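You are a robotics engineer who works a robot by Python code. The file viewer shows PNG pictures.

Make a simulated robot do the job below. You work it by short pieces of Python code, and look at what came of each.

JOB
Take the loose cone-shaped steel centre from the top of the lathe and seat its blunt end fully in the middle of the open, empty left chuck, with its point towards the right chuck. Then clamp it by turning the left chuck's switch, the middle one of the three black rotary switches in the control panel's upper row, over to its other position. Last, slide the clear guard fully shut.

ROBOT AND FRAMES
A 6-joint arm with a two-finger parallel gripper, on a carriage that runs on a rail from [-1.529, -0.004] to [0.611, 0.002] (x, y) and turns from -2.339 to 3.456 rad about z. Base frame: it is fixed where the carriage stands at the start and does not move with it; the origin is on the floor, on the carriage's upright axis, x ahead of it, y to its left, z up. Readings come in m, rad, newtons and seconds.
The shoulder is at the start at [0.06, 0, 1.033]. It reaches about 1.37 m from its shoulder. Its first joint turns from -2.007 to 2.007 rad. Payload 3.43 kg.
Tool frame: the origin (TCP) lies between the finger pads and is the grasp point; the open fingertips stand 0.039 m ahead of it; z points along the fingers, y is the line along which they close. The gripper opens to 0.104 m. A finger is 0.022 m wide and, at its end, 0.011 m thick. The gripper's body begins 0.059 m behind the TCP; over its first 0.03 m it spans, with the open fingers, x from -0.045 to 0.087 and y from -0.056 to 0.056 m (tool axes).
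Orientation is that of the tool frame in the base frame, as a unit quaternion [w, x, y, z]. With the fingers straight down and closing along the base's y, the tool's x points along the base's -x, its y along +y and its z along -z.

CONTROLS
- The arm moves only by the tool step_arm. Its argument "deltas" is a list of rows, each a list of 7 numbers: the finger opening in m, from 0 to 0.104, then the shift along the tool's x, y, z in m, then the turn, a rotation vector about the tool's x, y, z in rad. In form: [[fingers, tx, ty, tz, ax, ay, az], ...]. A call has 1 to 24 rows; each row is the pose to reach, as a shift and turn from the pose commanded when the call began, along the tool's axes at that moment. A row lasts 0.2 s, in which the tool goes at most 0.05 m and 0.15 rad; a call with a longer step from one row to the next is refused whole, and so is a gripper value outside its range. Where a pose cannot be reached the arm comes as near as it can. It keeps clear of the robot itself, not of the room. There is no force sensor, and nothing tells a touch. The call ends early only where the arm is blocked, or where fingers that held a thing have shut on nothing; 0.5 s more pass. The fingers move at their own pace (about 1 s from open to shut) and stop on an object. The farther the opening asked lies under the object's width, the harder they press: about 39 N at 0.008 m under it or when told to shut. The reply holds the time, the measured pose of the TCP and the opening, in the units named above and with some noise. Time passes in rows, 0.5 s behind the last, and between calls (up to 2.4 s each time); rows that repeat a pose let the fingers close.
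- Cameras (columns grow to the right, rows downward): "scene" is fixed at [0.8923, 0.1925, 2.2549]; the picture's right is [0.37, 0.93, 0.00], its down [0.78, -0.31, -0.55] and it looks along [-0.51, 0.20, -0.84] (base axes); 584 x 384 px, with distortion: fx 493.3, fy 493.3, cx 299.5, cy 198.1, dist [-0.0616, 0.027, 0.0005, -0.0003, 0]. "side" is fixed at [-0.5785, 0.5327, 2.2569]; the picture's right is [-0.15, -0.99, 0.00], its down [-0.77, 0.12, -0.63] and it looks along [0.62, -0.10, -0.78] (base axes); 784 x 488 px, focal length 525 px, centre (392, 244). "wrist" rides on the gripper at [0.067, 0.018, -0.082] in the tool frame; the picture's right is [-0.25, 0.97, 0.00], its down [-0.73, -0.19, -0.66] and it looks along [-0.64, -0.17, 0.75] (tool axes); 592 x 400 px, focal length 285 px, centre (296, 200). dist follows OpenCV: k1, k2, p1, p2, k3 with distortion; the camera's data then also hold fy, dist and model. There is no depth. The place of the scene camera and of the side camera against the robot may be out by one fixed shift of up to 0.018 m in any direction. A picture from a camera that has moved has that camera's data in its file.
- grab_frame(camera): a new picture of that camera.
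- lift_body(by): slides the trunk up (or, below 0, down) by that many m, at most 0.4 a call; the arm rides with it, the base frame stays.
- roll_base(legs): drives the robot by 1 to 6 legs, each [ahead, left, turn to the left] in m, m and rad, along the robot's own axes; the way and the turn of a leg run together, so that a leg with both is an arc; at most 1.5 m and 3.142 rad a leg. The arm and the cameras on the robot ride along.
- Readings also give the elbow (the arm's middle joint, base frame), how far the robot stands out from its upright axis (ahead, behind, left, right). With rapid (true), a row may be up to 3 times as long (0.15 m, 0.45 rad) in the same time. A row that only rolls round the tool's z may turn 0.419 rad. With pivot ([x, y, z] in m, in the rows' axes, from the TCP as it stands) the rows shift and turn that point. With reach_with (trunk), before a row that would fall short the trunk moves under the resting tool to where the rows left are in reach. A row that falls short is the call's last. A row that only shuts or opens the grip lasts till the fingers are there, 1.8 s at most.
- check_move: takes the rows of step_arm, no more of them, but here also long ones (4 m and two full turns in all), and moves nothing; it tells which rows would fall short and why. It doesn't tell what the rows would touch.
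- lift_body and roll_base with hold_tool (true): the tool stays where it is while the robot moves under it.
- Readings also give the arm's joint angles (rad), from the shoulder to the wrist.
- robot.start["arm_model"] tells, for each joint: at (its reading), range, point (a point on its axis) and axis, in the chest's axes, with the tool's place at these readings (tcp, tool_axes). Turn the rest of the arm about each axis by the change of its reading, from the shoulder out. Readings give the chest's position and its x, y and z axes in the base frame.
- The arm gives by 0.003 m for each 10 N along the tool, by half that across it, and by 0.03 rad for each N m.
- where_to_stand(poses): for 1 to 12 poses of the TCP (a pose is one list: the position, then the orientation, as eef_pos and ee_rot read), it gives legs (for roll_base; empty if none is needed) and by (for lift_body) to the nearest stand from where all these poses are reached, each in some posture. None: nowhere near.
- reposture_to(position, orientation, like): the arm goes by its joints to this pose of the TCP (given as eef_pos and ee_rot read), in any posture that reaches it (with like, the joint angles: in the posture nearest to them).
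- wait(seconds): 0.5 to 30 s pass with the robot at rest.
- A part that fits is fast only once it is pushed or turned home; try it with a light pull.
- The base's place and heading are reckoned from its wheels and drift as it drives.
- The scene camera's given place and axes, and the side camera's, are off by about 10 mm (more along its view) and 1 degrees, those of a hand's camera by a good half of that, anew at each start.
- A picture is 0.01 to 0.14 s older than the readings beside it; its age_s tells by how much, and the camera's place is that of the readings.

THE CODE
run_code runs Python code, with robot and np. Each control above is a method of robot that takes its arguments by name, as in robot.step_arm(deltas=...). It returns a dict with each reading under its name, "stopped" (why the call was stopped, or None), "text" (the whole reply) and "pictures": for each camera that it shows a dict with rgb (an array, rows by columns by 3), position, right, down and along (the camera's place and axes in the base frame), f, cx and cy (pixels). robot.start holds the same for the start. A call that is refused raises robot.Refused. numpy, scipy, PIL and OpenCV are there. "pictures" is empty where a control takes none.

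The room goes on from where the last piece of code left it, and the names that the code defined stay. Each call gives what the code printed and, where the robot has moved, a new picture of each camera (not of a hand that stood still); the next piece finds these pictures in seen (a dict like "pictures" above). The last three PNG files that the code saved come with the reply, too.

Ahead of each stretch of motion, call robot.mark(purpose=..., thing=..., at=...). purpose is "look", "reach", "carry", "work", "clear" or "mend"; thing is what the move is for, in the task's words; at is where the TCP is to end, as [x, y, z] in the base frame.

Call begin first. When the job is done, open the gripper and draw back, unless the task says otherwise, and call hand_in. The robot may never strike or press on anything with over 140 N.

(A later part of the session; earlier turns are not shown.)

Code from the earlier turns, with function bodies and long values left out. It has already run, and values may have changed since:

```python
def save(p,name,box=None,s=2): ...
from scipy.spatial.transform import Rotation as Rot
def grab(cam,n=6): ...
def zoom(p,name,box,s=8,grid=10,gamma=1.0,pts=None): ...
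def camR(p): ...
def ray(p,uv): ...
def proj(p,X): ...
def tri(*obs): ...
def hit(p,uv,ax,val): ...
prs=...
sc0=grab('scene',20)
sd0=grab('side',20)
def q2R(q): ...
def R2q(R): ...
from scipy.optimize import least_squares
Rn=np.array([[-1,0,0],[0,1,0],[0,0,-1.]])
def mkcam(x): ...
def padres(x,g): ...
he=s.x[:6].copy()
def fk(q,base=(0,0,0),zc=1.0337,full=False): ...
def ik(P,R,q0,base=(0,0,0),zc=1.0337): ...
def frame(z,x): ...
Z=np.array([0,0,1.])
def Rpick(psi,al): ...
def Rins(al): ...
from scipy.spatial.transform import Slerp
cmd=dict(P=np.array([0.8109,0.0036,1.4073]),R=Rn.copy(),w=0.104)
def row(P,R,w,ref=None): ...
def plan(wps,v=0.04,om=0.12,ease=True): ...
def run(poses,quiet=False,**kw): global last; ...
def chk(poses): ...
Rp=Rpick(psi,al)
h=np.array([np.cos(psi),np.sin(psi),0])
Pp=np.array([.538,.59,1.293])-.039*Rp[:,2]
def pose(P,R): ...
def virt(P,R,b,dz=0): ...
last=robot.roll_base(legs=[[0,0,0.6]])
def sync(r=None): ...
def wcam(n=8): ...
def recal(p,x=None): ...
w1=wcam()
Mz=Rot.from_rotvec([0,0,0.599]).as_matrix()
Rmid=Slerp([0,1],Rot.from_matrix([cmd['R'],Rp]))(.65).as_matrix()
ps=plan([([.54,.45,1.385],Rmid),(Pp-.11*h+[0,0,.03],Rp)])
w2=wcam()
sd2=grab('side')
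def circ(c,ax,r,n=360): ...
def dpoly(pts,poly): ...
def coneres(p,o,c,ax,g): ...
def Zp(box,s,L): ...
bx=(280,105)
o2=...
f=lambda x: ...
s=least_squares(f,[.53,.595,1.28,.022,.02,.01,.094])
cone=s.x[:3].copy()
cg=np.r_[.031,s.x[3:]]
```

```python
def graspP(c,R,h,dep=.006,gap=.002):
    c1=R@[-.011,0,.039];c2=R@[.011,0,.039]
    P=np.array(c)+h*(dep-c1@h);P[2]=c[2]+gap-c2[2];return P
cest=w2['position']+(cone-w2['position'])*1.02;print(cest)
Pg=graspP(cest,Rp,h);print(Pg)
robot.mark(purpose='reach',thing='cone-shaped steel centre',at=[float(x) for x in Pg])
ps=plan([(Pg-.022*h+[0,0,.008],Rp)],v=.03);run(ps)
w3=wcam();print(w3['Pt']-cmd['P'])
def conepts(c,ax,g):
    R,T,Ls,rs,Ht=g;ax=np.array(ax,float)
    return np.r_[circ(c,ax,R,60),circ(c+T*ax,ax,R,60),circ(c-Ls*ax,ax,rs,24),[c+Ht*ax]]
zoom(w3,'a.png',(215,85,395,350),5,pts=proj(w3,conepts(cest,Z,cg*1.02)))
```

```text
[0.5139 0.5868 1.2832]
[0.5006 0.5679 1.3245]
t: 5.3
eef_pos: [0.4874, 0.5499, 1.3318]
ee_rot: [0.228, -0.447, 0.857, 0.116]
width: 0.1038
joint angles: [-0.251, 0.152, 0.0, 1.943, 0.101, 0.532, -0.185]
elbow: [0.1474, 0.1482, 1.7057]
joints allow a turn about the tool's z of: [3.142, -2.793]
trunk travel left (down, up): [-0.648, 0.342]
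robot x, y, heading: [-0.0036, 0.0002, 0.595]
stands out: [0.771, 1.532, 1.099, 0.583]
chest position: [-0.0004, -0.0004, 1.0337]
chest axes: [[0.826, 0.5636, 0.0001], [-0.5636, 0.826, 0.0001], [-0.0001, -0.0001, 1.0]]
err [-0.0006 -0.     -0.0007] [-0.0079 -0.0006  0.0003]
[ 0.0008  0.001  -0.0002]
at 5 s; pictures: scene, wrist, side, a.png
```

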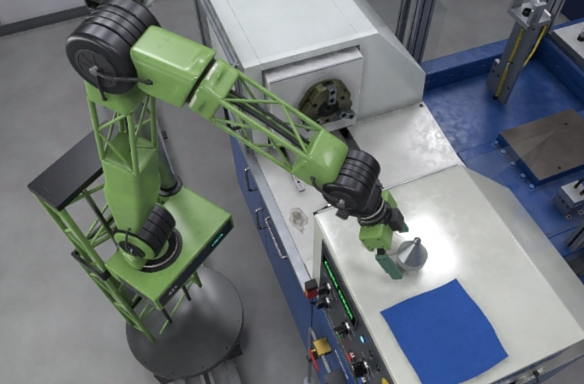

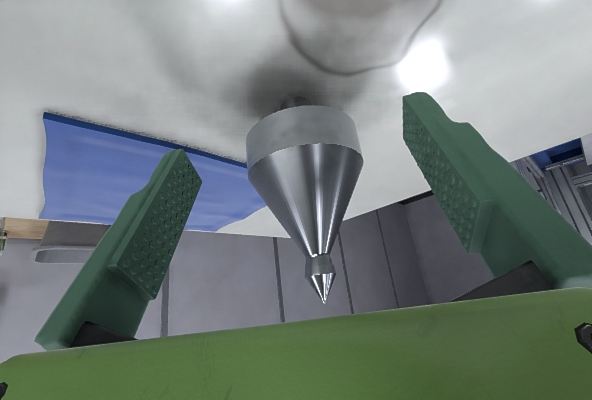

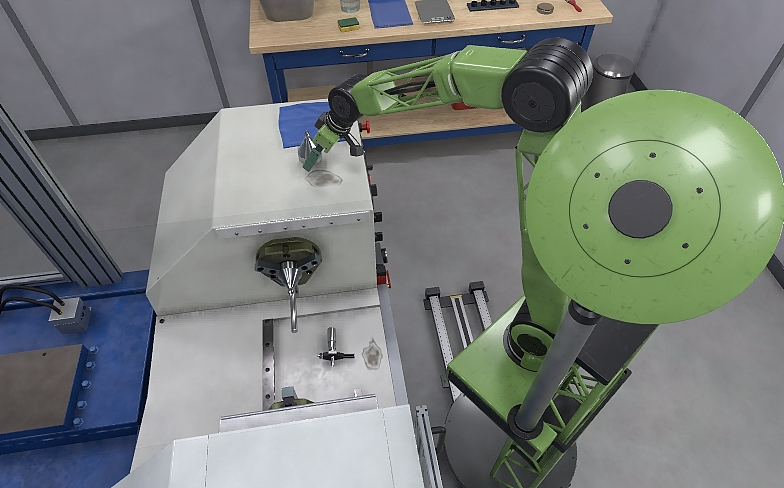

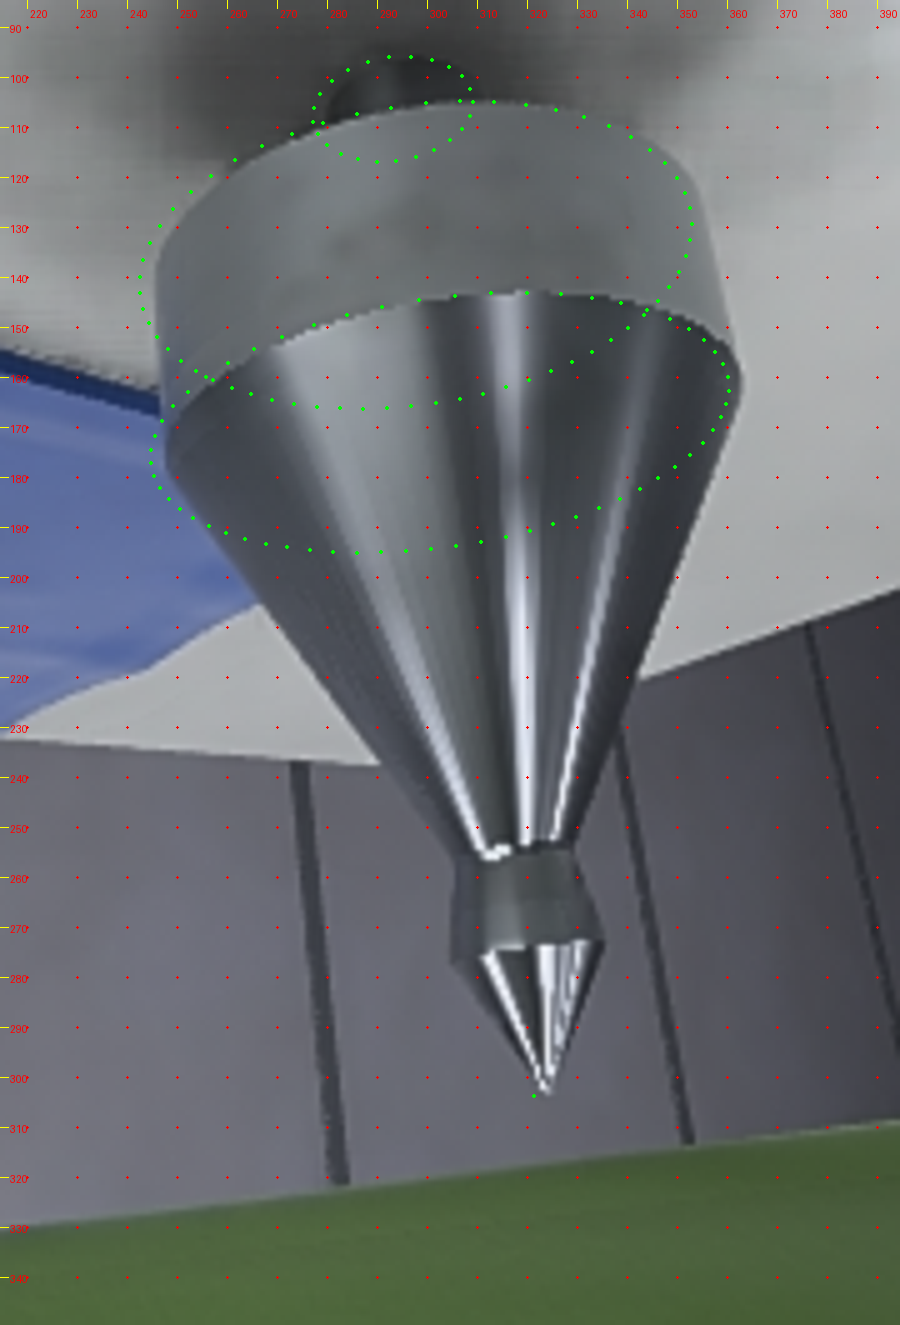

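```python
from scipy.ndimage import map_coordinates, gaussian_filter
def snap(p,uv,n,w=2.5):
    g=gaussian_filter(p['rgb'].astype(float),(.6,.6,0));t=np.linspace(-w,w,41);n=np.array(n)/np.linalg.norm(n);xy=np.array(uv)+t[:,None]*n
    v=np.stack([map_coordinates(g[...,k],[xy[:,1],xy[:,0]],order=3) for k in range(3)],1);d=np.linalg.norm(np.gradient(v,t,axis=0),axis=1);i=d.argmax()
    return xy[i],(d[i] if 0<i<40 else 0)
def coneobs(p,c,ax,g,w=2.5,thr=6,mask=None):
    R,T=g[:2];ax=np.array(ax,float);v=p['position']-c;v-=ax*(v@ax);D=np.linalg.norm(v);v/=D;u=np.cross(ax,v);tm=np.arccos(R/D);o={'bot':[],'top':[],'side':[]}
    pt=lambda t,a:proj(p,c+a*ax+R*(np.cos(t)*v+np.sin(t)*u))[0]
    for k,a in(('bot',0),('top',T)):
        for t in np.linspace(-tm*.9,tm*.9,21):
            d=pt(t+.01,a)-pt(t,a);x,e=snap(p,pt(t,a),[d[1],-d[0]],w)
            if e>thr and (mask is None or mask(x)):o[k].append(x)
    for t in(-tm,tm):
        for a in np.linspace(.15*T,.85*T,6):
            d=pt(t,a+.001)-pt(t,a);x,e=snap(p,pt(t,a),[d[1],-d[0]],w)
            if e>thr and (mask is None or mask(x)):o['side'].append(x)
    return o
c3=cest+w3['right']*.0013
o3=coneobs(w3,c3,Z,cg*1.02);o3['tip']=(323.9,303.3)
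o2b=coneobs(w2,cone,Z,cg);o2b['tip']=o2['tip'];o2b['sp']=o2['sp']
def fkr(r):
    a=r['chest axes'];c=r['chest position'];return fk(r['joint angles'],(c[0],c[1],np.arctan2(a[0][1],a[0][0])),c[2])
for w in (w1,w2,w3):
    P,R=fkr(w['rd']);print(P-w['cmdP'],Rot.from_matrix(R@w['cmdR'].T).as_rotvec(),'|',w['Pt']-w['cmdP'],Rot.from_matrix(w['Rt']@w['cmdR'].T).as_rotvec())
def best(w):
    P,R=fkr(w['rd']);q=dict(w);q['Pt']=(w['Pt']+np.array(w['rd']['eef_pos'])+2*P)/4
    q['Rt']=Rot.from_matrix([w['Rt'],q2R(w['rd']['ee_rot']),R,R]).mean().as_matrix();return recal(q)
def shift(p,d):
    q=dict(p);q['position']=p['position']+d;return q
b2,b3=best(w2),best(w3)
f=lambda x:np.r_[coneres(shift(b2,x[8:11]),o2b,x[:3],Z,x[3:8])/.3,coneres(b3,o3,x[:3],Z,x[3:8])/.3,x[8:11]/.0005]
s=least_squares(f,np.r_[cest,cg*1.02,0,0,0],loss='soft_l1',x_scale=.001);print(s.x,np.std(s.fun));print(np.sqrt(np.diag(np.linalg.inv(s.jac.T@s.jac))))
cone=s.x[:3].copy();cg=s.x[3:8].copy();print(b3['Pt']-cmd['P'])
```

```text
[ 0.0004 -0.0006  0.0002] [-0.0008 -0.0009 -0.001 ] | [0.0016 0.0001 0.0014] [-0.0022  0.0005 -0.0006]
[ 0.0001  0.     -0.0006] [-0.0066 -0.0015  0.0008] | [ 0.001  -0.0001  0.001 ] [-0.0063 -0.0023  0.0002]
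[ 0.0002 -0.0002 -0.0001] [-0.006  -0.0008  0.0003] | [ 0.0008  0.001  -0.0002] [-0.0059  0.0009  0.    ]
[ 0.5123  0.5871  1.2834  0.0316  0.0208  0.0241  0.0098  0.0886 -0.0008  0.0004  0.0008] 1.1115748982977907
[0.0012 0.0013 0.0011 0.0004 0.0003 0.0005 0.0004 0.0011 0.0003 0.0007 0.0003]
[ 0.0001  0.0002 -0.0003]
at 5 s; pictures: none, as the robot has not moved
```

```python
Pg=graspP(cone,Rp,h,dep=.0068,gap=.002);print(Pg)
run(plan([(Pg,Rp,.08)],v=.02)+[(Pg,Rp,.05)])
w4=wcam();b4=best(w4)
o4=coneobs(b4,cone,Z,cg,w=3)
zoom(w4,'a.png',(195,85,395,365),5,pts=proj(b4,conepts(cone,Z,cg)))
```

```text
[0.4995 0.5689 1.3247]
t: 6.9
eef_pos: [0.5002, 0.5684, 1.3237]
ee_rot: [0.231, -0.447, 0.856, 0.117]
width: 0.064
joint angles: [-0.258, 0.185, 0.0, 1.918, 0.096, 0.52, -0.176]
elbow: [0.1621, 0.163, 1.7038]
joints allow a turn about the tool's z of: [3.142, -2.793]
trunk travel left (down, up): [-0.648, 0.342]
robot x, y, heading: [-0.0036, 0.0002, 0.595]
stands out: [0.771, 1.532, 1.099, 0.583]
chest position: [-0.0004, -0.0003, 1.0337]
chest axes: [[0.826, 0.5637, 0.0001], [-0.5637, 0.826, 0.0], [-0.0001, 0.0, 1.0]]
err [ 0.0007 -0.0005 -0.001 ] [-0.0033 -0.0053  0.0009]
at 7 s; pictures: scene, wrist, side, a.png
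```

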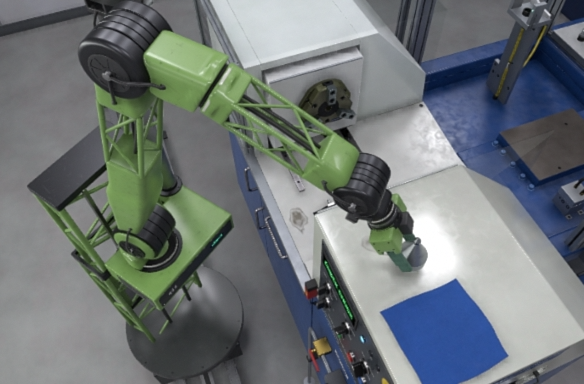

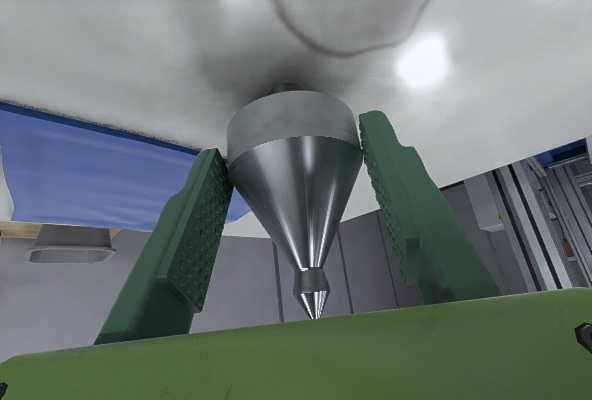

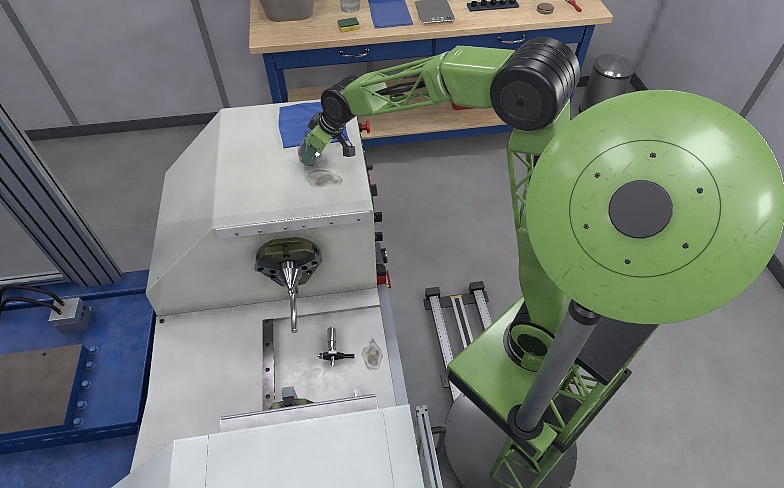

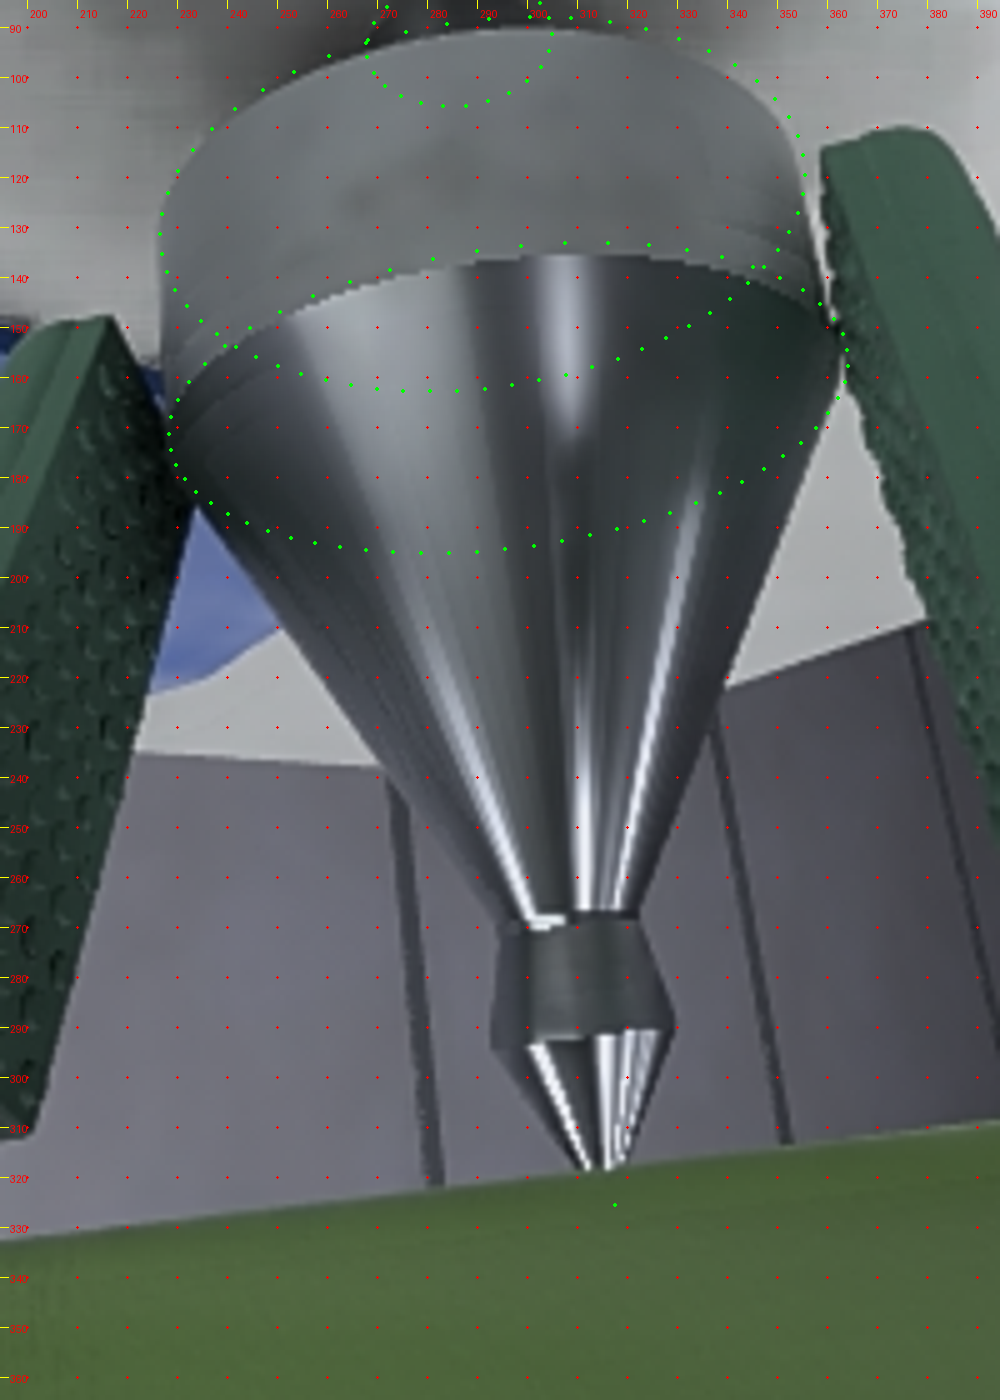

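```python
def toolcam(w):
    c=mkcam(he);c['rgb']=w['rgb'];return c
# silhouette points of the conical flank give the axis' direction
def flankpts(p,c,ax,g,k,aa):
    R,T=g[:2];v=p['position']-c;H=v@ax;v=v-ax*H;D=np.linalg.norm(v);v/=D;u=np.cross(ax,v)
    tm=np.arccos(np.clip((R-k*(H-T))/D,-1,1))
    return [proj(p,np.array([c+a*ax+(R-k*(a-T))*(np.cos(t)*v+np.sin(t)*u) for a in aa])) for t in(-tm,tm)]
def flankobs(p,c,ax,g,k,w=3,thr=10):
    out=[]
    for L in flankpts(p,c,ax,g,k,np.linspace(.026,.062,16)):
        d=L[-1]-L[0];o=[snap(p,x,[d[1],-d[0]],w) for x in L];out.append([x for x,e in o if e>thr])
    return out
def flankres(p,o,c,ax,g,k):
    return np.concatenate([dpoly(oo,L) if len(oo) else [] for oo,L in zip(o,flankpts(p,c,ax,g,k,[.015,.075]))])
fo3=flankobs(b3,cone,Z,cg,.56,thr=4)
s=least_squares(lambda x:flankres(b3,fo3,cone,Z,cg,x[0]),[.56],loss='soft_l1',f_scale=.3);kk=s.x[0];print(kk,np.round(s.fun,1))
def inhand(w,c0,ax0,g,it=3,thr=5,show=None,w0=4):
    p=toolcam(w);c=np.array(c0);ax=np.array(ax0)
    for i in range(it):
        ww=w0 if i==0 else 2
        o=coneobs(p,c,ax,g,w=ww,thr=thr);fo=flankobs(p,c,ax,g,kk,w=ww,thr=thr)
        u=np.cross(ax,[0,1,0]);u/=np.linalg.norm(u);v=np.cross(ax,u)
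        A=lambda x:(ax+x[3]*u+x[4]*v)/np.linalg.norm(ax+x[3]*u+x[4]*v)
        s=least_squares(lambda x:np.r_[coneres(p,o,x[:3],A(x),g),flankres(p,fo,x[:3],A(x),g,kk)],np.r_[c,0,0],loss='cauchy',f_scale=.4,x_scale=[.001]*3+[.01]*2)
        c,ax=s.x[:3],A(s.x)
    hh=np.cross([0,1,0],ax);hh/=np.linalg.norm(hh)
    if hh[2]<0:hh=-hh
    c1=np.array([-.0105,0,.039])-c;c2=np.array([.0105,0,.039])-c
    print('c',c,'ax',ax,'tilt',np.degrees(np.arcsin(-ax[2])).round(2),'C1 a,depth',np.round([c1@ax,c1@hh],4),'C2',np.round([c2@ax,c2@hh],4),'n',len(s.fun),'mad',np.median(abs(s.fun)).round(2))
    if show: zoom(w,show,(195,70,395,340),4,pts=np.r_[proj(p,conepts(c,ax,g)),np.concatenate(flankpts(p,c,ax,g,kk,np.linspace(.026,.062,12)))])
    return c,ax
ct=b4['Rt'].T@(cone-b4['Pt']);at=b4['Rt'].T@Z;print(ct,at)
cp=mkcam(he)['position']
for Rr in (.032,.0325,.033):
    k=Rr/cg[0];inhand(w4,cp+(ct-cp)*k,at,cg*k,show='a.png')
tc=toolcam(w4)
for uv in [(216.7,147.5),(358.5,114)]: print(hit(tc,uv,2,.039),hit(tc,uv,0,.0105))
```

```text
0.5680738242365301 [ 0.2 -0.1  0.  -0.  -0.   0.1  0.   0.2 -0.  -0.1  0.   0.  -0.8 -0.1 -0.2 -0.1 -0.4 -0.4 -0.5 -0.3  0.2 -0.1 -0.  -0.   0.   0.1  0.1  0.1 -0.1 -0.4 -0.1
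 -0.2]
[0.001  0.0006 0.0469] [-0.4992 -0.0054 -0.8665]
c [-0.0006 -0.0004  0.0487] ax [-0.5011 -0.0068 -0.8653] tilt 59.92 C1 a,depth [0.0133 0.0037] C2 [ 0.0028 -0.0144] n 83 mad 0.11
c [-0.0016 -0.0007  0.0507] ax [-0.5008 -0.0069 -0.8656] tilt 59.95 C1 a,depth [0.0146 0.0018] C2 [ 0.004  -0.0164] n 81 mad 0.12
c [-0.0027 -0.001   0.0527] ax [-0.5009 -0.0072 -0.8655] tilt 59.94 C1 a,depth [ 0.0158 -0.0001] C2 [ 0.0053 -0.0183] n 82 mad 0.12
[ 0.0066 -0.0356  0.039 ] [ 0.0105 -0.032   0.0313]
[0.0067 0.033  0.039 ] [0.0105 0.0321 0.0314]
at 7 s; pictures: a.png
```

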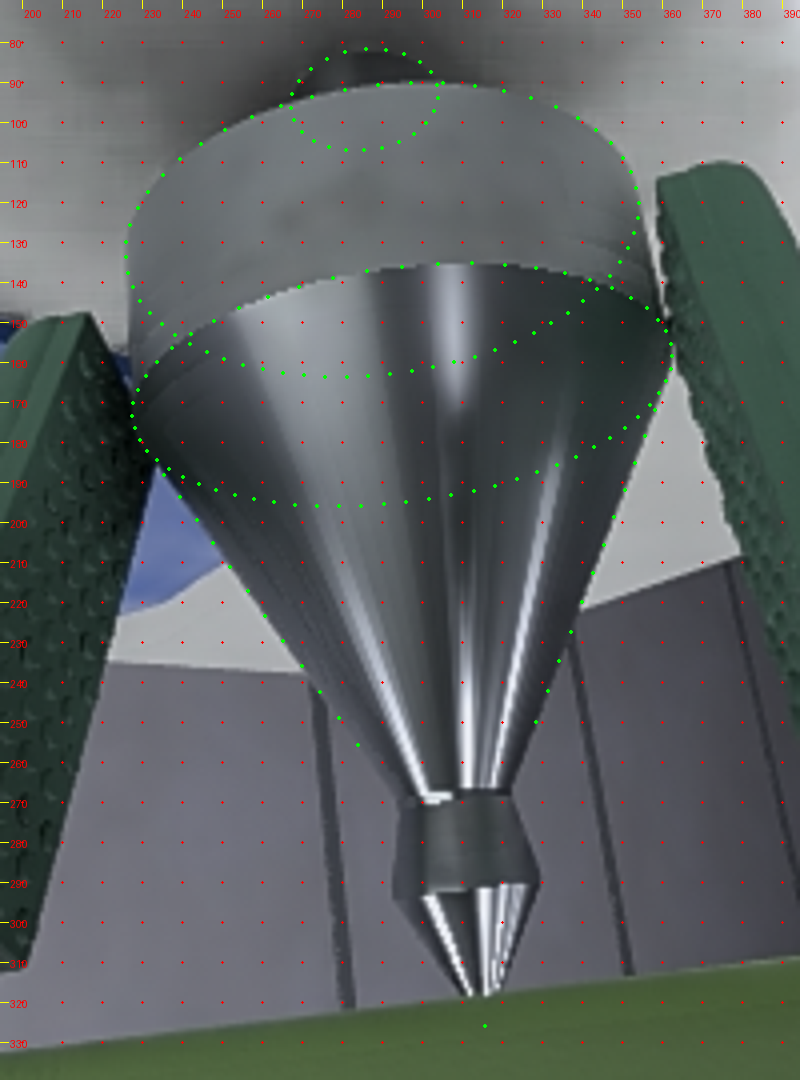

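```python
zoom(w4,'a.png',(130,135,250,325),6,gamma=.55)
zoom(w4,'b.png',(345,100,465,295),6,gamma=.55)
k=.032/cg[0]
c4,a4=inhand(w4,cp+(ct-cp)*k,at,cg*k)
o4=coneobs(toolcam(w4),c4,a4,cg*k)
f=lambda x:np.r_[coneres(shift(b2,x[8:11]),o2b,x[:3],Z,x[3:8])/.3,coneres(shift(b3,x[11:14]),o3,x[:3],Z,x[3:8])/.3,coneres(shift(b4,x[14:17]),o4,x[:3],Z,x[3:8])/.3,x[8:14]/.0004,x[14:17]/.0007]
s=least_squares(f,np.r_[cone,cg,np.zeros(9)],loss='soft_l1',x_scale=.001);print(s.x,np.std(s.fun));print(np.sqrt(np.diag(np.linalg.inv(s.jac.T@s.jac))))
```

```text
c [-0.0006 -0.0004  0.0487] ax [-0.5011 -0.0068 -0.8653] tilt 59.92 C1 a,depth [0.0133 0.0037] C2 [ 0.0028 -0.0144] n 83 mad 0.11
[ 0.513   0.5871  1.283   0.0317  0.0209  0.0242  0.0098  0.0888 -0.0002  0.0002  0.0006  0.0006 -0.0001 -0.0002 -0.0005 -0.0002 -0.0006] 1.141622532794468
[0.001  0.0012 0.0009 0.0003 0.0002 0.0004 0.0004 0.0008 0.0004 0.0005 0.0004 0.0004 0.0003 0.0004 0.0004 0.0005 0.0004]
at 7 s; pictures: a.png, b.png
```

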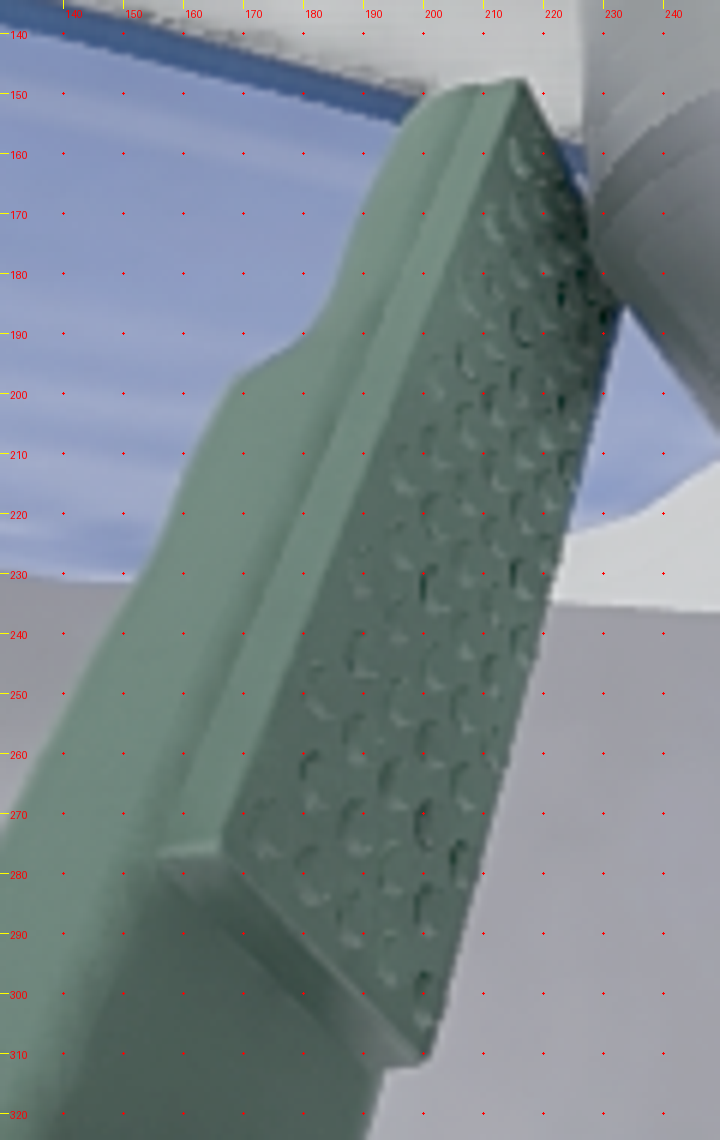

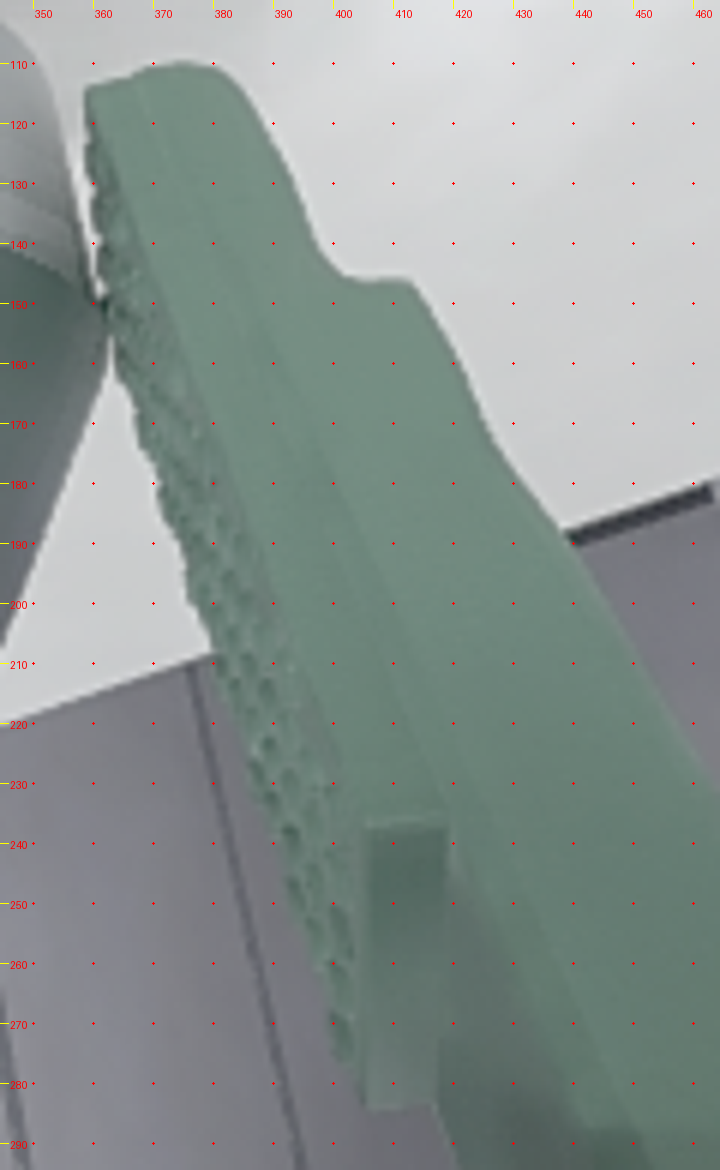

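```python
for uv,x in [((166.3,275.5),.0105),((201,311.7),-.0105),((405.3,237),.0105),((405,284.3),-.0105)]: print(hit(tc,uv,0,x))
k=.0319/cg[0];cg=cg*k
c4,a4=inhand(w4,c4,a4,cg)
hh=np.cross([0,1,0],a4);hh*=np.sign(hh[2])/np.linalg.norm(hh)
ZT=.0314
c1=np.array([-.0105,0,ZT])-c4;c2=np.array([.0105,0,ZT])-c4
print(c1@a4,c1@hh,c2@a4,c2@hh)
dA=-(c2@a4-.002);dH=.006-c1@hh
print(dA,dH,cg)
```

```text
[ 0.0105 -0.0318 -0.0365]
[-0.0105 -0.0319 -0.0364]
[ 0.0105  0.032  -0.0364]
[-0.0105  0.0319 -0.0364]
c [-0.0004 -0.0003  0.0483] ax [-0.5008 -0.0071 -0.8655] tilt 59.95 C1 a,depth [0.0131 0.0041] C2 [ 0.0026 -0.0141] n 83 mad 0.14
0.019676858014889276 0.00030410202087077 0.009160512858199635 -0.017872831665447217
-0.0071605128581996354 0.00569589797912923 [0.0319 0.021  0.0244 0.0099 0.0894]
at 7 s; pictures: none, as the robot has not moved
```

```python
Pg2=cmd['P']+cmd['R']@(dA*a4+dH*hh+np.array([0,-.0003,0]))
robot.mark(purpose='mend',thing='cone-shaped steel centre',at=[float(x) for x in Pg2])
run([(Pg,Rp,.073),((Pg+Pg2)/2,Rp,.073),(Pg2,Rp,.073),(Pg2,Rp,.073),(Pg2,Rp,.05)])
w5=wcam();b5=best(w5)
c5,a5=inhand(w5,c4-(dA*a4+dH*hh),a4,cg,show='a.png')
def pads(c,a):
    hh=np.cross([0,1,0],a);hh*=np.sign(hh[2])/np.linalg.norm(hh)
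    c1=np.array([-.0105,0,ZT])-c;c2=np.array([.0105,0,ZT])-c;print('true C1',np.round([c1@a,c1@hh],4),'C2',np.round([c2@a,c2@hh],4))
pads(c5,a5)
```

```text
t: 8.8
eef_pos: [0.5036, 0.5739, 1.3167]
ee_rot: [0.231, -0.447, 0.856, 0.117]
width: 0.064
joint angles: [-0.258, 0.197, 0.0, 1.918, 0.098, 0.506, -0.176]
elbow: [0.1679, 0.1703, 1.6992]
joints allow a turn about the tool's z of: [3.142, -2.793]
trunk travel left (down, up): [-0.648, 0.342]
robot x, y, heading: [-0.0036, 0.0002, 0.595]
stands out: [0.777, 1.532, 1.099, 0.583]
chest position: [-0.0003, -0.0002, 1.0337]
chest axes: [[0.826, 0.5637, 0.0], [-0.5637, 0.826, 0.0], [0.0, 0.0, 1.0]]
err [ 0.0006  0.0005 -0.0008] [-0.0033 -0.0053  0.0009]
c [ 0.0019 -0.0004  0.0382] ax [-0.5011 -0.0029 -0.8654] tilt 59.92 C1 a,depth [0.0055 0.0111] C2 [-0.005 -0.007] n 80 mad 0.11
true C1 [0.0121 0.0073] C2 [ 0.0016 -0.0109]
at 9 s; pictures: scene, wrist, side, a.png
```

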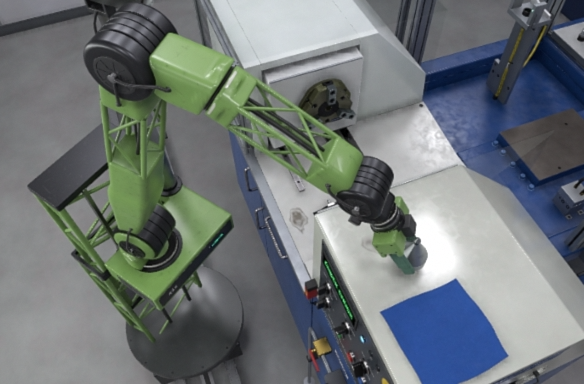

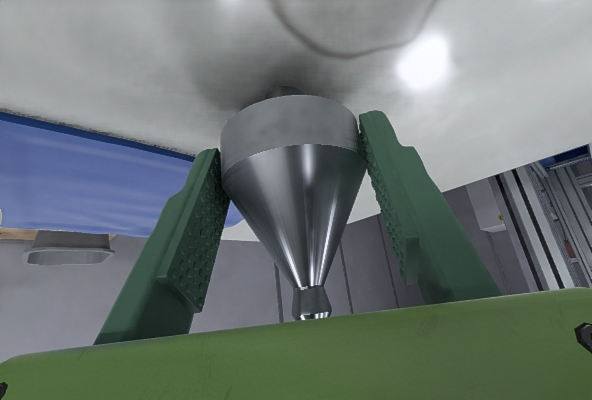

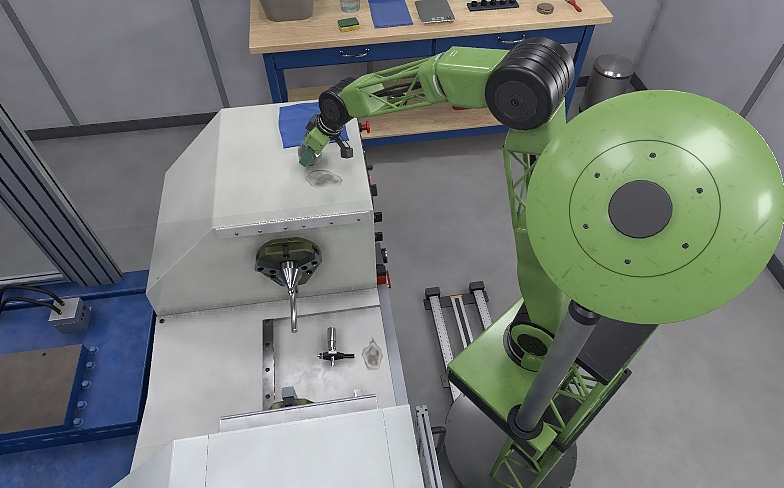

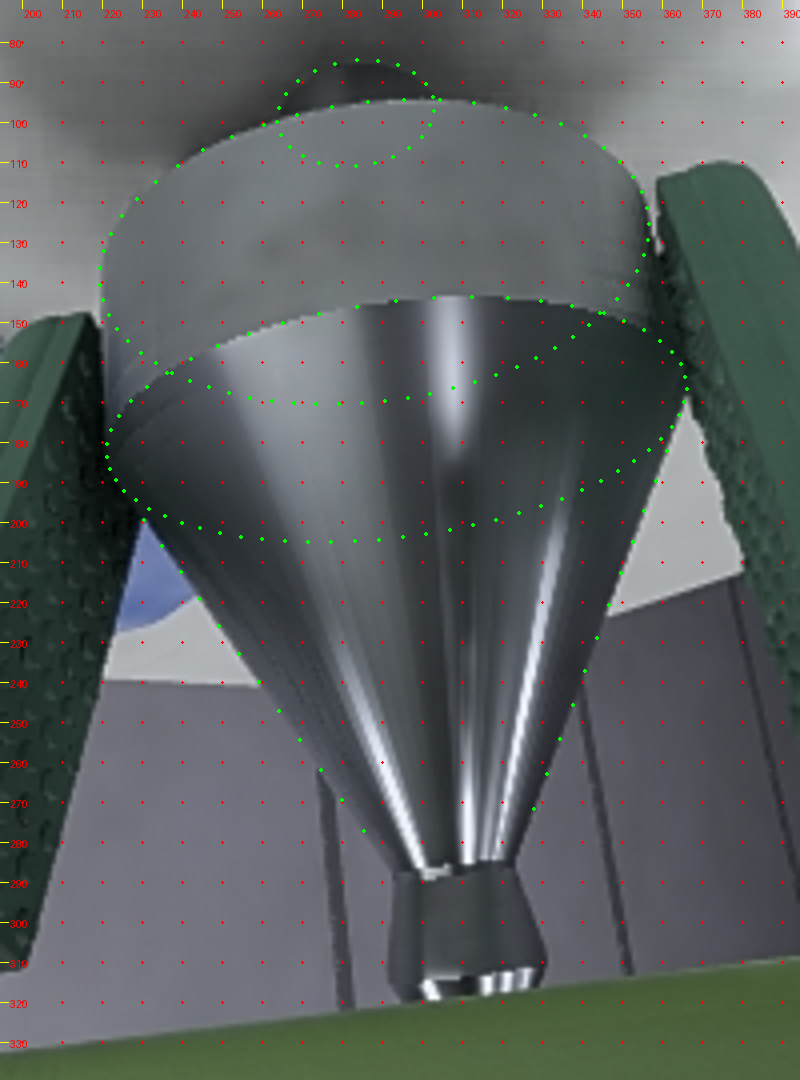

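```python
robot.mark(purpose='carry',thing='cone-shaped steel centre',at=[-0.09,0.69,1.10])
run(plan([(Pg2+[-.005,.005,.085],Rp,.05)],v=.03))
w6=wcam();b6=best(w6)
c6,a6=inhand(w6,c5,a5,cg);pads(c6,a6)
zoom(sd0,'a.png',(130,170,390,330),5,grid=20,gamma=2)
print(hit(sd0,(157,225),0,.34),hit(sd0,(370,201),0,.34))
```

```text
t: 10.3
eef_pos: [0.4977, 0.5779, 1.4011]
ee_rot: [0.228, -0.446, 0.858, 0.115]
width: 0.064
joint angles: [-0.271, 0.155, 0.0, 1.778, 0.065, 0.693, -0.131]
elbow: [0.148, 0.1474, 1.7065]
joints allow a turn about the tool's z of: [3.142, -2.793]
trunk travel left (down, up): [-0.648, 0.342]
robot x, y, heading: [-0.0036, 0.0002, 0.595]
stands out: [0.775, 1.532, 1.099, 0.583]
chest position: [-0.0001, 0.0001, 1.0337]
chest axes: [[0.826, 0.5637, -0.0004], [-0.5637, 0.826, -0.0002], [0.0002, 0.0004, 1.0]]
err [-0.0003 -0.0005 -0.0014] [-0.0094 -0.0008 -0.0028]
c [ 0.0019 -0.0004  0.0384] ax [-0.503  -0.0024 -0.8643] tilt 59.8 C1 a,depth [0.0057 0.011 ] C2 [-0.0049 -0.0071] n 79 mad 0.2
true C1 [0.0122 0.0072] C2 [ 0.0017 -0.011 ]
[0.34   0.9707 1.2909] [0.34   0.4476 1.292 ]
at 10 s; pictures: scene, wrist, side, a.png
```

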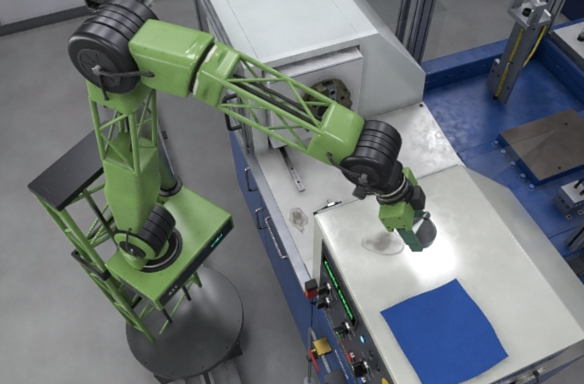

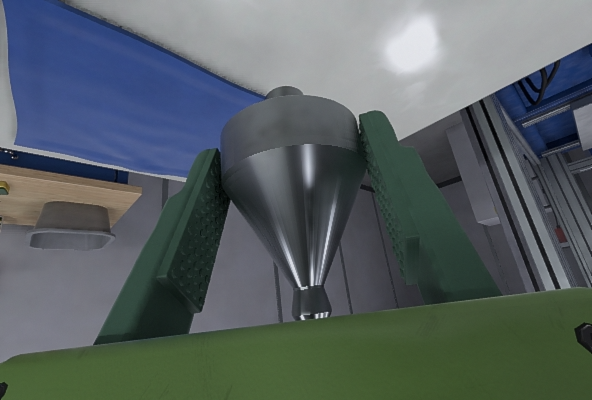

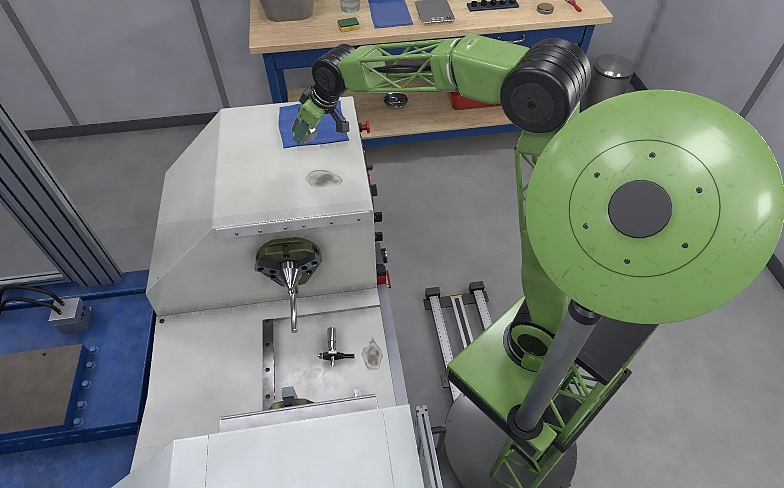

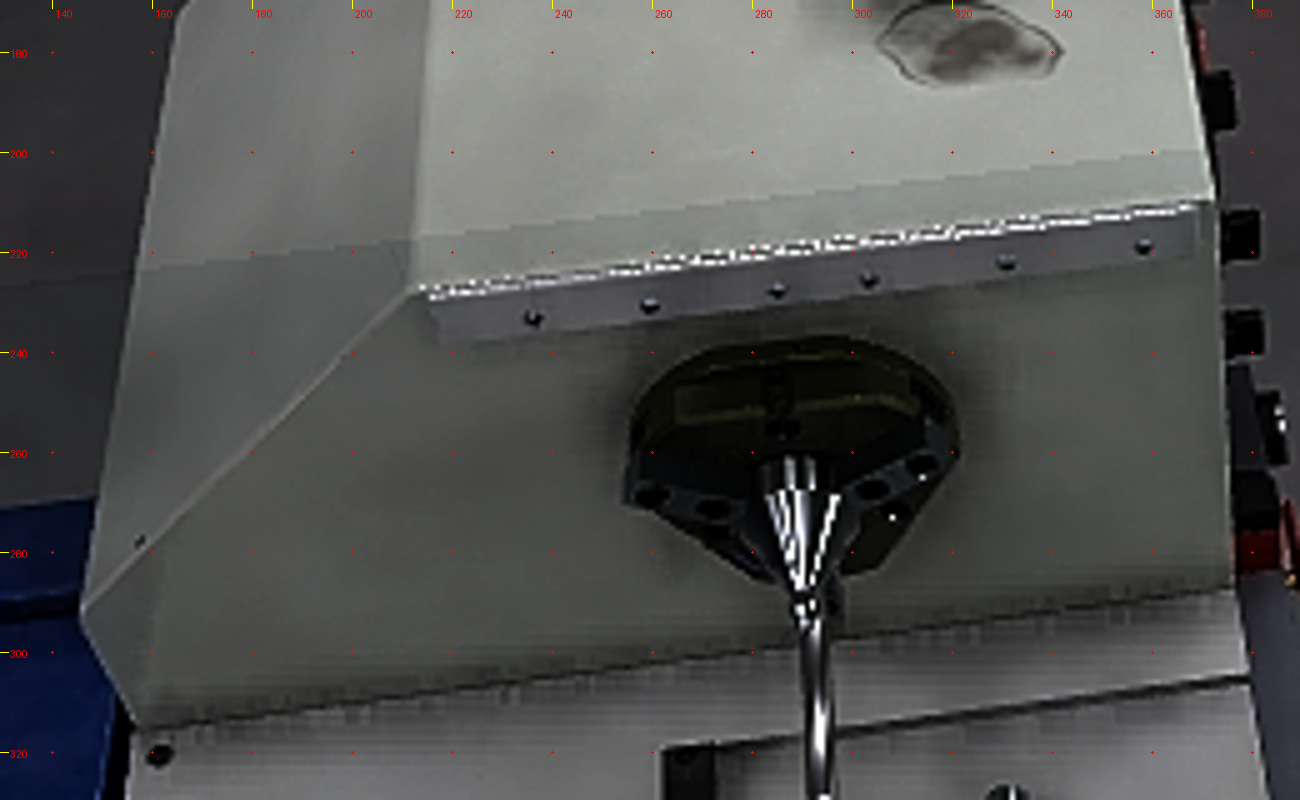

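```python
sc6=grab('scene');sd6=grab('side')
def head(r): a=r['chest axes'];return np.arctan2(a[0][1],a[0][0])
def roll(legs,**kw):
    global last
    h0=head(last);c0=np.array(last['chest position'])
    last=robot.roll_base(legs=legs,**kw);print(last['text'])
    if kw.get('hold_tool'): return
    M=Rot.from_rotvec([0,0,head(last)-h0]).as_matrix();c1=np.array(last['chest position'])
    cmd.update(P=M@(cmd['P']-c0)+c1,R=M@cmd['R']);print('err',np.array(last['eef_pos'])-cmd['P'])
roll([[0,0,0.6]])
w7=wcam();b7=best(w7);sc7=grab('scene');sd7=grab('side')
c7,a7=inhand(w7,c6,a6,cg);pads(c7,a7)
```

```text
t: 12.4
eef_pos: [0.0877, 0.7574, 1.4013]
ee_rot: [0.184, -0.679, 0.688, 0.18]
width: 0.064
joint angles: [-0.269, 0.155, 0.0, 1.78, 0.07, 0.689, -0.134]
elbow: [0.0377, 0.2101, 1.7084]
trunk travel left (down, up): [-0.648, 0.342]
robot x, y, heading: [0.0003, -0.0014, 1.19]
stands out: [0.776, 0.777, 1.684, 0.831]
chest position: [-0.0002, 0.0001, 1.0337]
chest axes: [[0.3678, 0.9299, -0.0004], [-0.9299, 0.3678, -0.0001], [0.0001, 0.0004, 1.0]]
err [-0.0002 -0.0008 -0.0012]
c [ 0.002  -0.0003  0.0381] ax [-0.5023 -0.0042 -0.8647] tilt 59.85 C1 a,depth [0.0054 0.0113] C2 [-0.0051 -0.0069] n 75 mad 0.19
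true C1 [0.012  0.0074] C2 [ 0.0015 -0.0107]
at 12 s; pictures: scene, wrist, side
```

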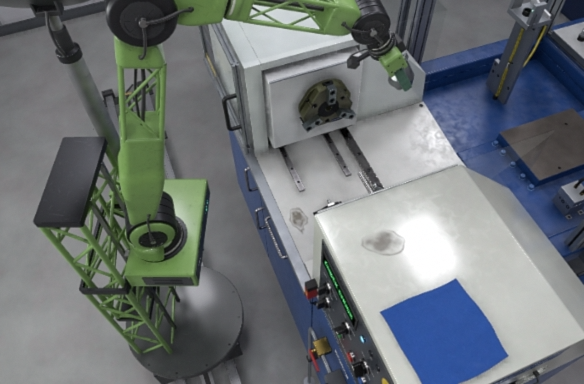

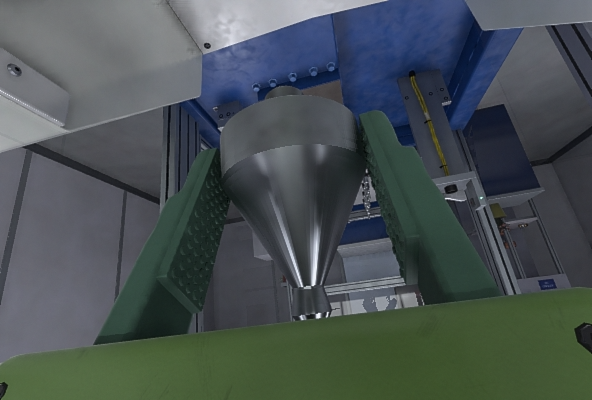

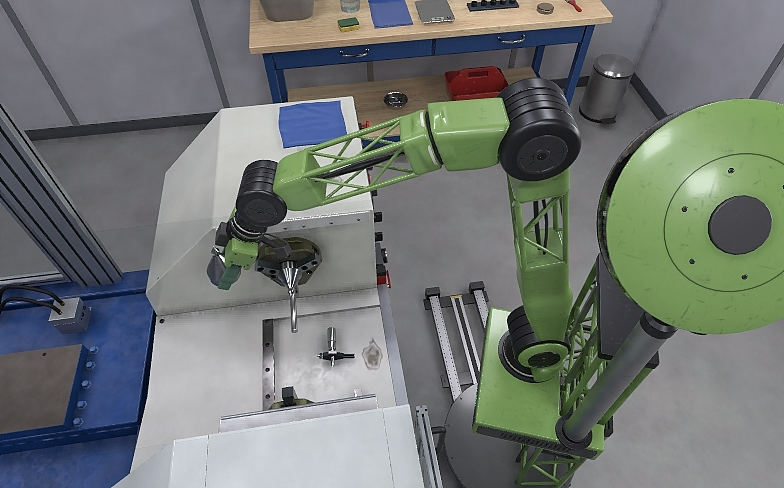

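```python
def adj(p,x):
    q=dict(p);u,_,vt=np.linalg.svd(camR(p));R=(u@vt)@Rot.from_rotvec(x[3:6]).as_matrix().T
    q.update(position=p['position']+x[:3],right=R[0],down=R[1],along=R[2]);return q
pts={k:dict(sc=a,sd=b) for k,(a,b) in prs.items() if k not in('bolt','stain2','rail end','handle top','jaw top','top FL')}
pts['tip']['X']=[.5137,.588,1.3717];pts['collar top ctr']['X']=[.5137,.588,1.3034]
pts['cloth FL']['w']=[(b2,(160,133)),(b3,(43,115))]
pts['cloth BR']['w']=[(best(w1),(587,60))]
pts['cloth FR']=dict(sd=(340,100.3),w=[(best(w1),(279,186)),(b2,(113,208))])
pts['top FR']=dict(sd=(352.3,96),w=[(best(w1),(236,187)),(b2,(70,206))])
pts['f1']=dict(sd=(475.8,52),X=[.811+.005,.0036+.0575,1.368]);pts['f2']=dict(sd=(512.5,49),X=[.811+.005,.0036-.0575,1.368])
pts['bolt']=dict(sc=(421,105.3),w=[(b7,(207,45.5))])
pts['jawTF']=dict(sc=(328.5,89.3),sd=(293,385.8));pts['jawTB']=dict(sc=(336.2,87.2),sd=(281.3,387.3))
for k in ('cloth FL','cloth BL','cloth BR'):pts[k]['z']=1.261
pts['Lhouse top FR']['z']=1.258
def BA(pts):
    ks=list(pts)
    def init(d):
        if 'X' in d:return d['X']
        return tri(*([(sc0,d['sc'])] if 'sc' in d else []),*([(sd0,d['sd'])] if 'sd' in d else []),*d.get('w',[]))[0]
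    def f(x):
        a=adj(sc0,x[:6]+np.r_[x[12:15],0,0,0]);b=adj(sd0,x[6:12]+np.r_[x[12:15],0,0,0]);r=[x[:3]/.008,x[3:6]/.012,x[6:9]/.008,x[9:12]/.012,x[12:15]/.008]
        for k,X in zip(ks,x[15:].reshape(-1,3)):
            d=pts[k]
            if 'sc' in d:r.append((proj(a,X)[0]-d['sc'])/.7)
            if 'sd' in d:r.append((proj(b,X)[0]-d['sd'])/.7)
            for w,uv in d.get('w',[]):r.append((proj(w,X)[0]-uv)/1.5)
            if 'X' in d:r.append((X-d['X'])/.002)
            if 'z' in d:r.append([(X[2]-d['z'])/.003])
        return np.concatenate(r)
    s=least_squares(f,np.r_[np.zeros(15),np.ravel([init(pts[k]) for k in ks])],loss='soft_l1',x_scale=.01)
    x=s.x;print(x[:15],np.abs(s.fun).max(),s.fun.std())
    return adj(sc0,x[:6]+np.r_[x[12:15],0,0,0]),adj(sd0,x[6:12]+np.r_[x[12:15],0,0,0]),dict(zip(ks,x[15:].reshape(-1,3)))
SC,SD,XX=BA(pts)
for k,v in XX.items():print(k,v)
xj=(XX['jawTF'][0]+XX['jawTB'][0])/2
cj=hit(SC,(330.6,112.3),0,xj);print('jaw-face centre',cj,'face',hit(SC,(327.7,107.6),2,cj[2]))
print('rod',hit(SD,(294,330),2,cj[2]),'Rchuck',hit(SD,(290.5,276.3),2,cj[2]))
```

```text
[-0.0145  0.0105 -0.0052 -0.0075  0.0045  0.0137  0.0003 -0.0062 -0.0036 -0.0072 -0.0043  0.0089 -0.012   0.0015 -0.0238] 106.9337901580498 14.251172587768972
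tip [0.5121 0.5852 1.3702]
collar top ctr [0.5112 0.5859 1.3011]
cloth FL [0.5903 0.4762 1.2614]
cloth BL [0.5831 0.6612 1.2587]
cloth BR [0.7618 0.6713 1.2617]
Lhouse top FR [-0.2012  0.4333  1.2599]
guard top [-0.2158  0.4128  1.2744]
head top F [-0.1552  0.4929  1.223 ]
head top B [-0.1582  0.7967  1.2219]
stain [0.1067 0.4766 0.8762]
cloth FR [0.7786 0.4842 1.2603]
top FR [0.798  0.4438 1.2572]
f1 [0.816  0.0616 1.3677]
f2 [ 0.8162 -0.0534  1.3681]
bolt [0.1297 0.7745 1.2937]
jawTF [-0.0999  0.6589  1.1893]
jawTB [-0.0998  0.6832  1.1892]
jaw-face centre [-0.0999  0.6687  1.0869] face [-0.1216  0.6681  1.0869]
rod [0.0953 0.6663 1.0869] Rchuck [0.2611 0.6712 1.0869]
at 12 s; pictures: none, as the robot has not moved
```

```python
pts.pop('bolt')
SC,SD,XX=BA(pts)
for k,v in XX.items():print(k,v,(proj(SC,v)[0]-pts[k]['sc']).round(1) if 'sc' in pts[k] else '',(proj(SD,v)[0]-pts[k]['sd']).round(1),[(proj(w,v)[0]-uv).round(1) for w,uv in pts[k].get('w',[])])
xj=(XX['jawTF'][0]+XX['jawTB'][0])/2
cj=hit(SC,(330.6,112.3),0,xj);print('jaw-face centre',cj,'face',hit(SC,(327.7,107.6),2,cj[2]))
print('rod',hit(SD,(294,330),2,cj[2]),'Rchuck',hit(SD,(290.5,276.3),2,cj[2]))
zoom(sc7,'a.png',(340,20,440,110),8,pts=proj(SC,conepts(b7['Pt']+b7['Rt']@c7,b7['Rt']@a7,cg)))
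zoom(sd7,'b.png',(190,200,290,300),8,pts=proj(SD,conepts(b7['Pt']+b7['Rt']@c7,b7['Rt']@a7,cg)))
# outline of the gripper's back side in tool axes
for uv in [(340.5,120),(351,106.5),(338.5,136),(390,148),(386,152),(357.5,93)]:
    o,d=ray(SD,uv);o=b2['Rt'].T@(o-b2['Pt']);d=b2['Rt'].T@d;print(uv,[ (o+d*(y-o[1])/d[1]).round(3) for y in (-.02,0,.02)])
```

```text
[-0.0077  0.0026 -0.0037 -0.005   0.0094  0.0066 -0.0009 -0.0017 -0.0035 -0.0054  0.0014  0.0057 -0.0109  0.0008 -0.0116] 108.97920610079434 14.58692467090912
tip [0.5122 0.5869 1.3715] [1.6 0. ] [0.5 0. ] []
collar top ctr [0.5114 0.5878 1.3022] [0.2 0.1] [ 0.1 -0.6] []
cloth FL [0.5907 0.4763 1.2612] [-0.4  0.1] [-0.2 -0.6] [array([0.1, 0.6]), array([ 0.3, -0.6])]
cloth BL [0.5847 0.6643 1.2588] [-0.3 -0. ] [-0.4 -0.5] []
cloth BR [0.7665 0.6733 1.2615] [-0.2 -0.5] [-0.6  1.8] [array([-146.7,  163.5])]
Lhouse top FR [-0.2068  0.4374  1.2685] [-0.5  0.7] [-0.4  0.2] []
guard top [-0.2218  0.4169  1.2843] [ 0. -0.] [0. 0.] []
head top F [-0.1608  0.4971  1.2319] [ 0. -0.] [0. 0.] []
head top B [-0.1629  0.8014  1.2314] [ 1.  -0.2] [0.4 0.1] []
stain [0.1013 0.4802 0.879 ] [-0.4  0.1] [-0.3 -0. ] []
cloth FR [0.779  0.4844 1.26  ]  [0.4 0.2] [array([0.2, 0.4]), array([0.1, 0.1])]
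top FR [0.7982 0.4439 1.257 ]  [0.6 0.5] [array([0.7, 0.7]), array([-0.2,  0.3])]
f1 [0.8157 0.061  1.3676]  [-0.  -0.2] []
f2 [ 0.8158 -0.0542  1.3678]  [-0.1 -0.1] []
jawTF [-0.1047  0.6636  1.1973] [ 0.1 -0. ] [0.1 0. ] []
jawTB [-0.1044  0.6882  1.1973] [ 0. -0.] [0. 0.] []
jaw-face centre [-0.1045  0.6748  1.0943] face [-0.1267  0.6743  1.0943]
rod [0.0898 0.6701 1.0943] Rchuck [0.2551 0.6744 1.0943]
(340.5, 120) [array([-0.05 , -0.02 , -0.025]), array([-0.048, -0.   , -0.048]), array([-0.045,  0.02 , -0.07 ])]
(351, 106.5) [array([-0.046, -0.02 , -0.088]), array([-0.044,  0.   , -0.109]), array([-0.042,  0.02 , -0.13 ])]
(338.5, 136) [array([-0.031, -0.02 ,  0.029]), array([-0.03 ,  0.   ,  0.005]), array([-0.028,  0.02 , -0.019])]
(390, 148) [array([ 0.091, -0.02 , -0.062]), array([ 0.09 ,  0.   , -0.084]), array([ 0.089,  0.02 , -0.106])]
(386, 152) [array([ 0.09 , -0.02 , -0.041]), array([ 0.089, -0.   , -0.064]), array([ 0.088,  0.02 , -0.086])]
(357.5, 93) [array([-0.051, -0.02 , -0.137]), array([-0.049,  0.   , -0.158]), array([-0.047,  0.02 , -0.178])]
at 12 s; pictures: a.png, b.png
```

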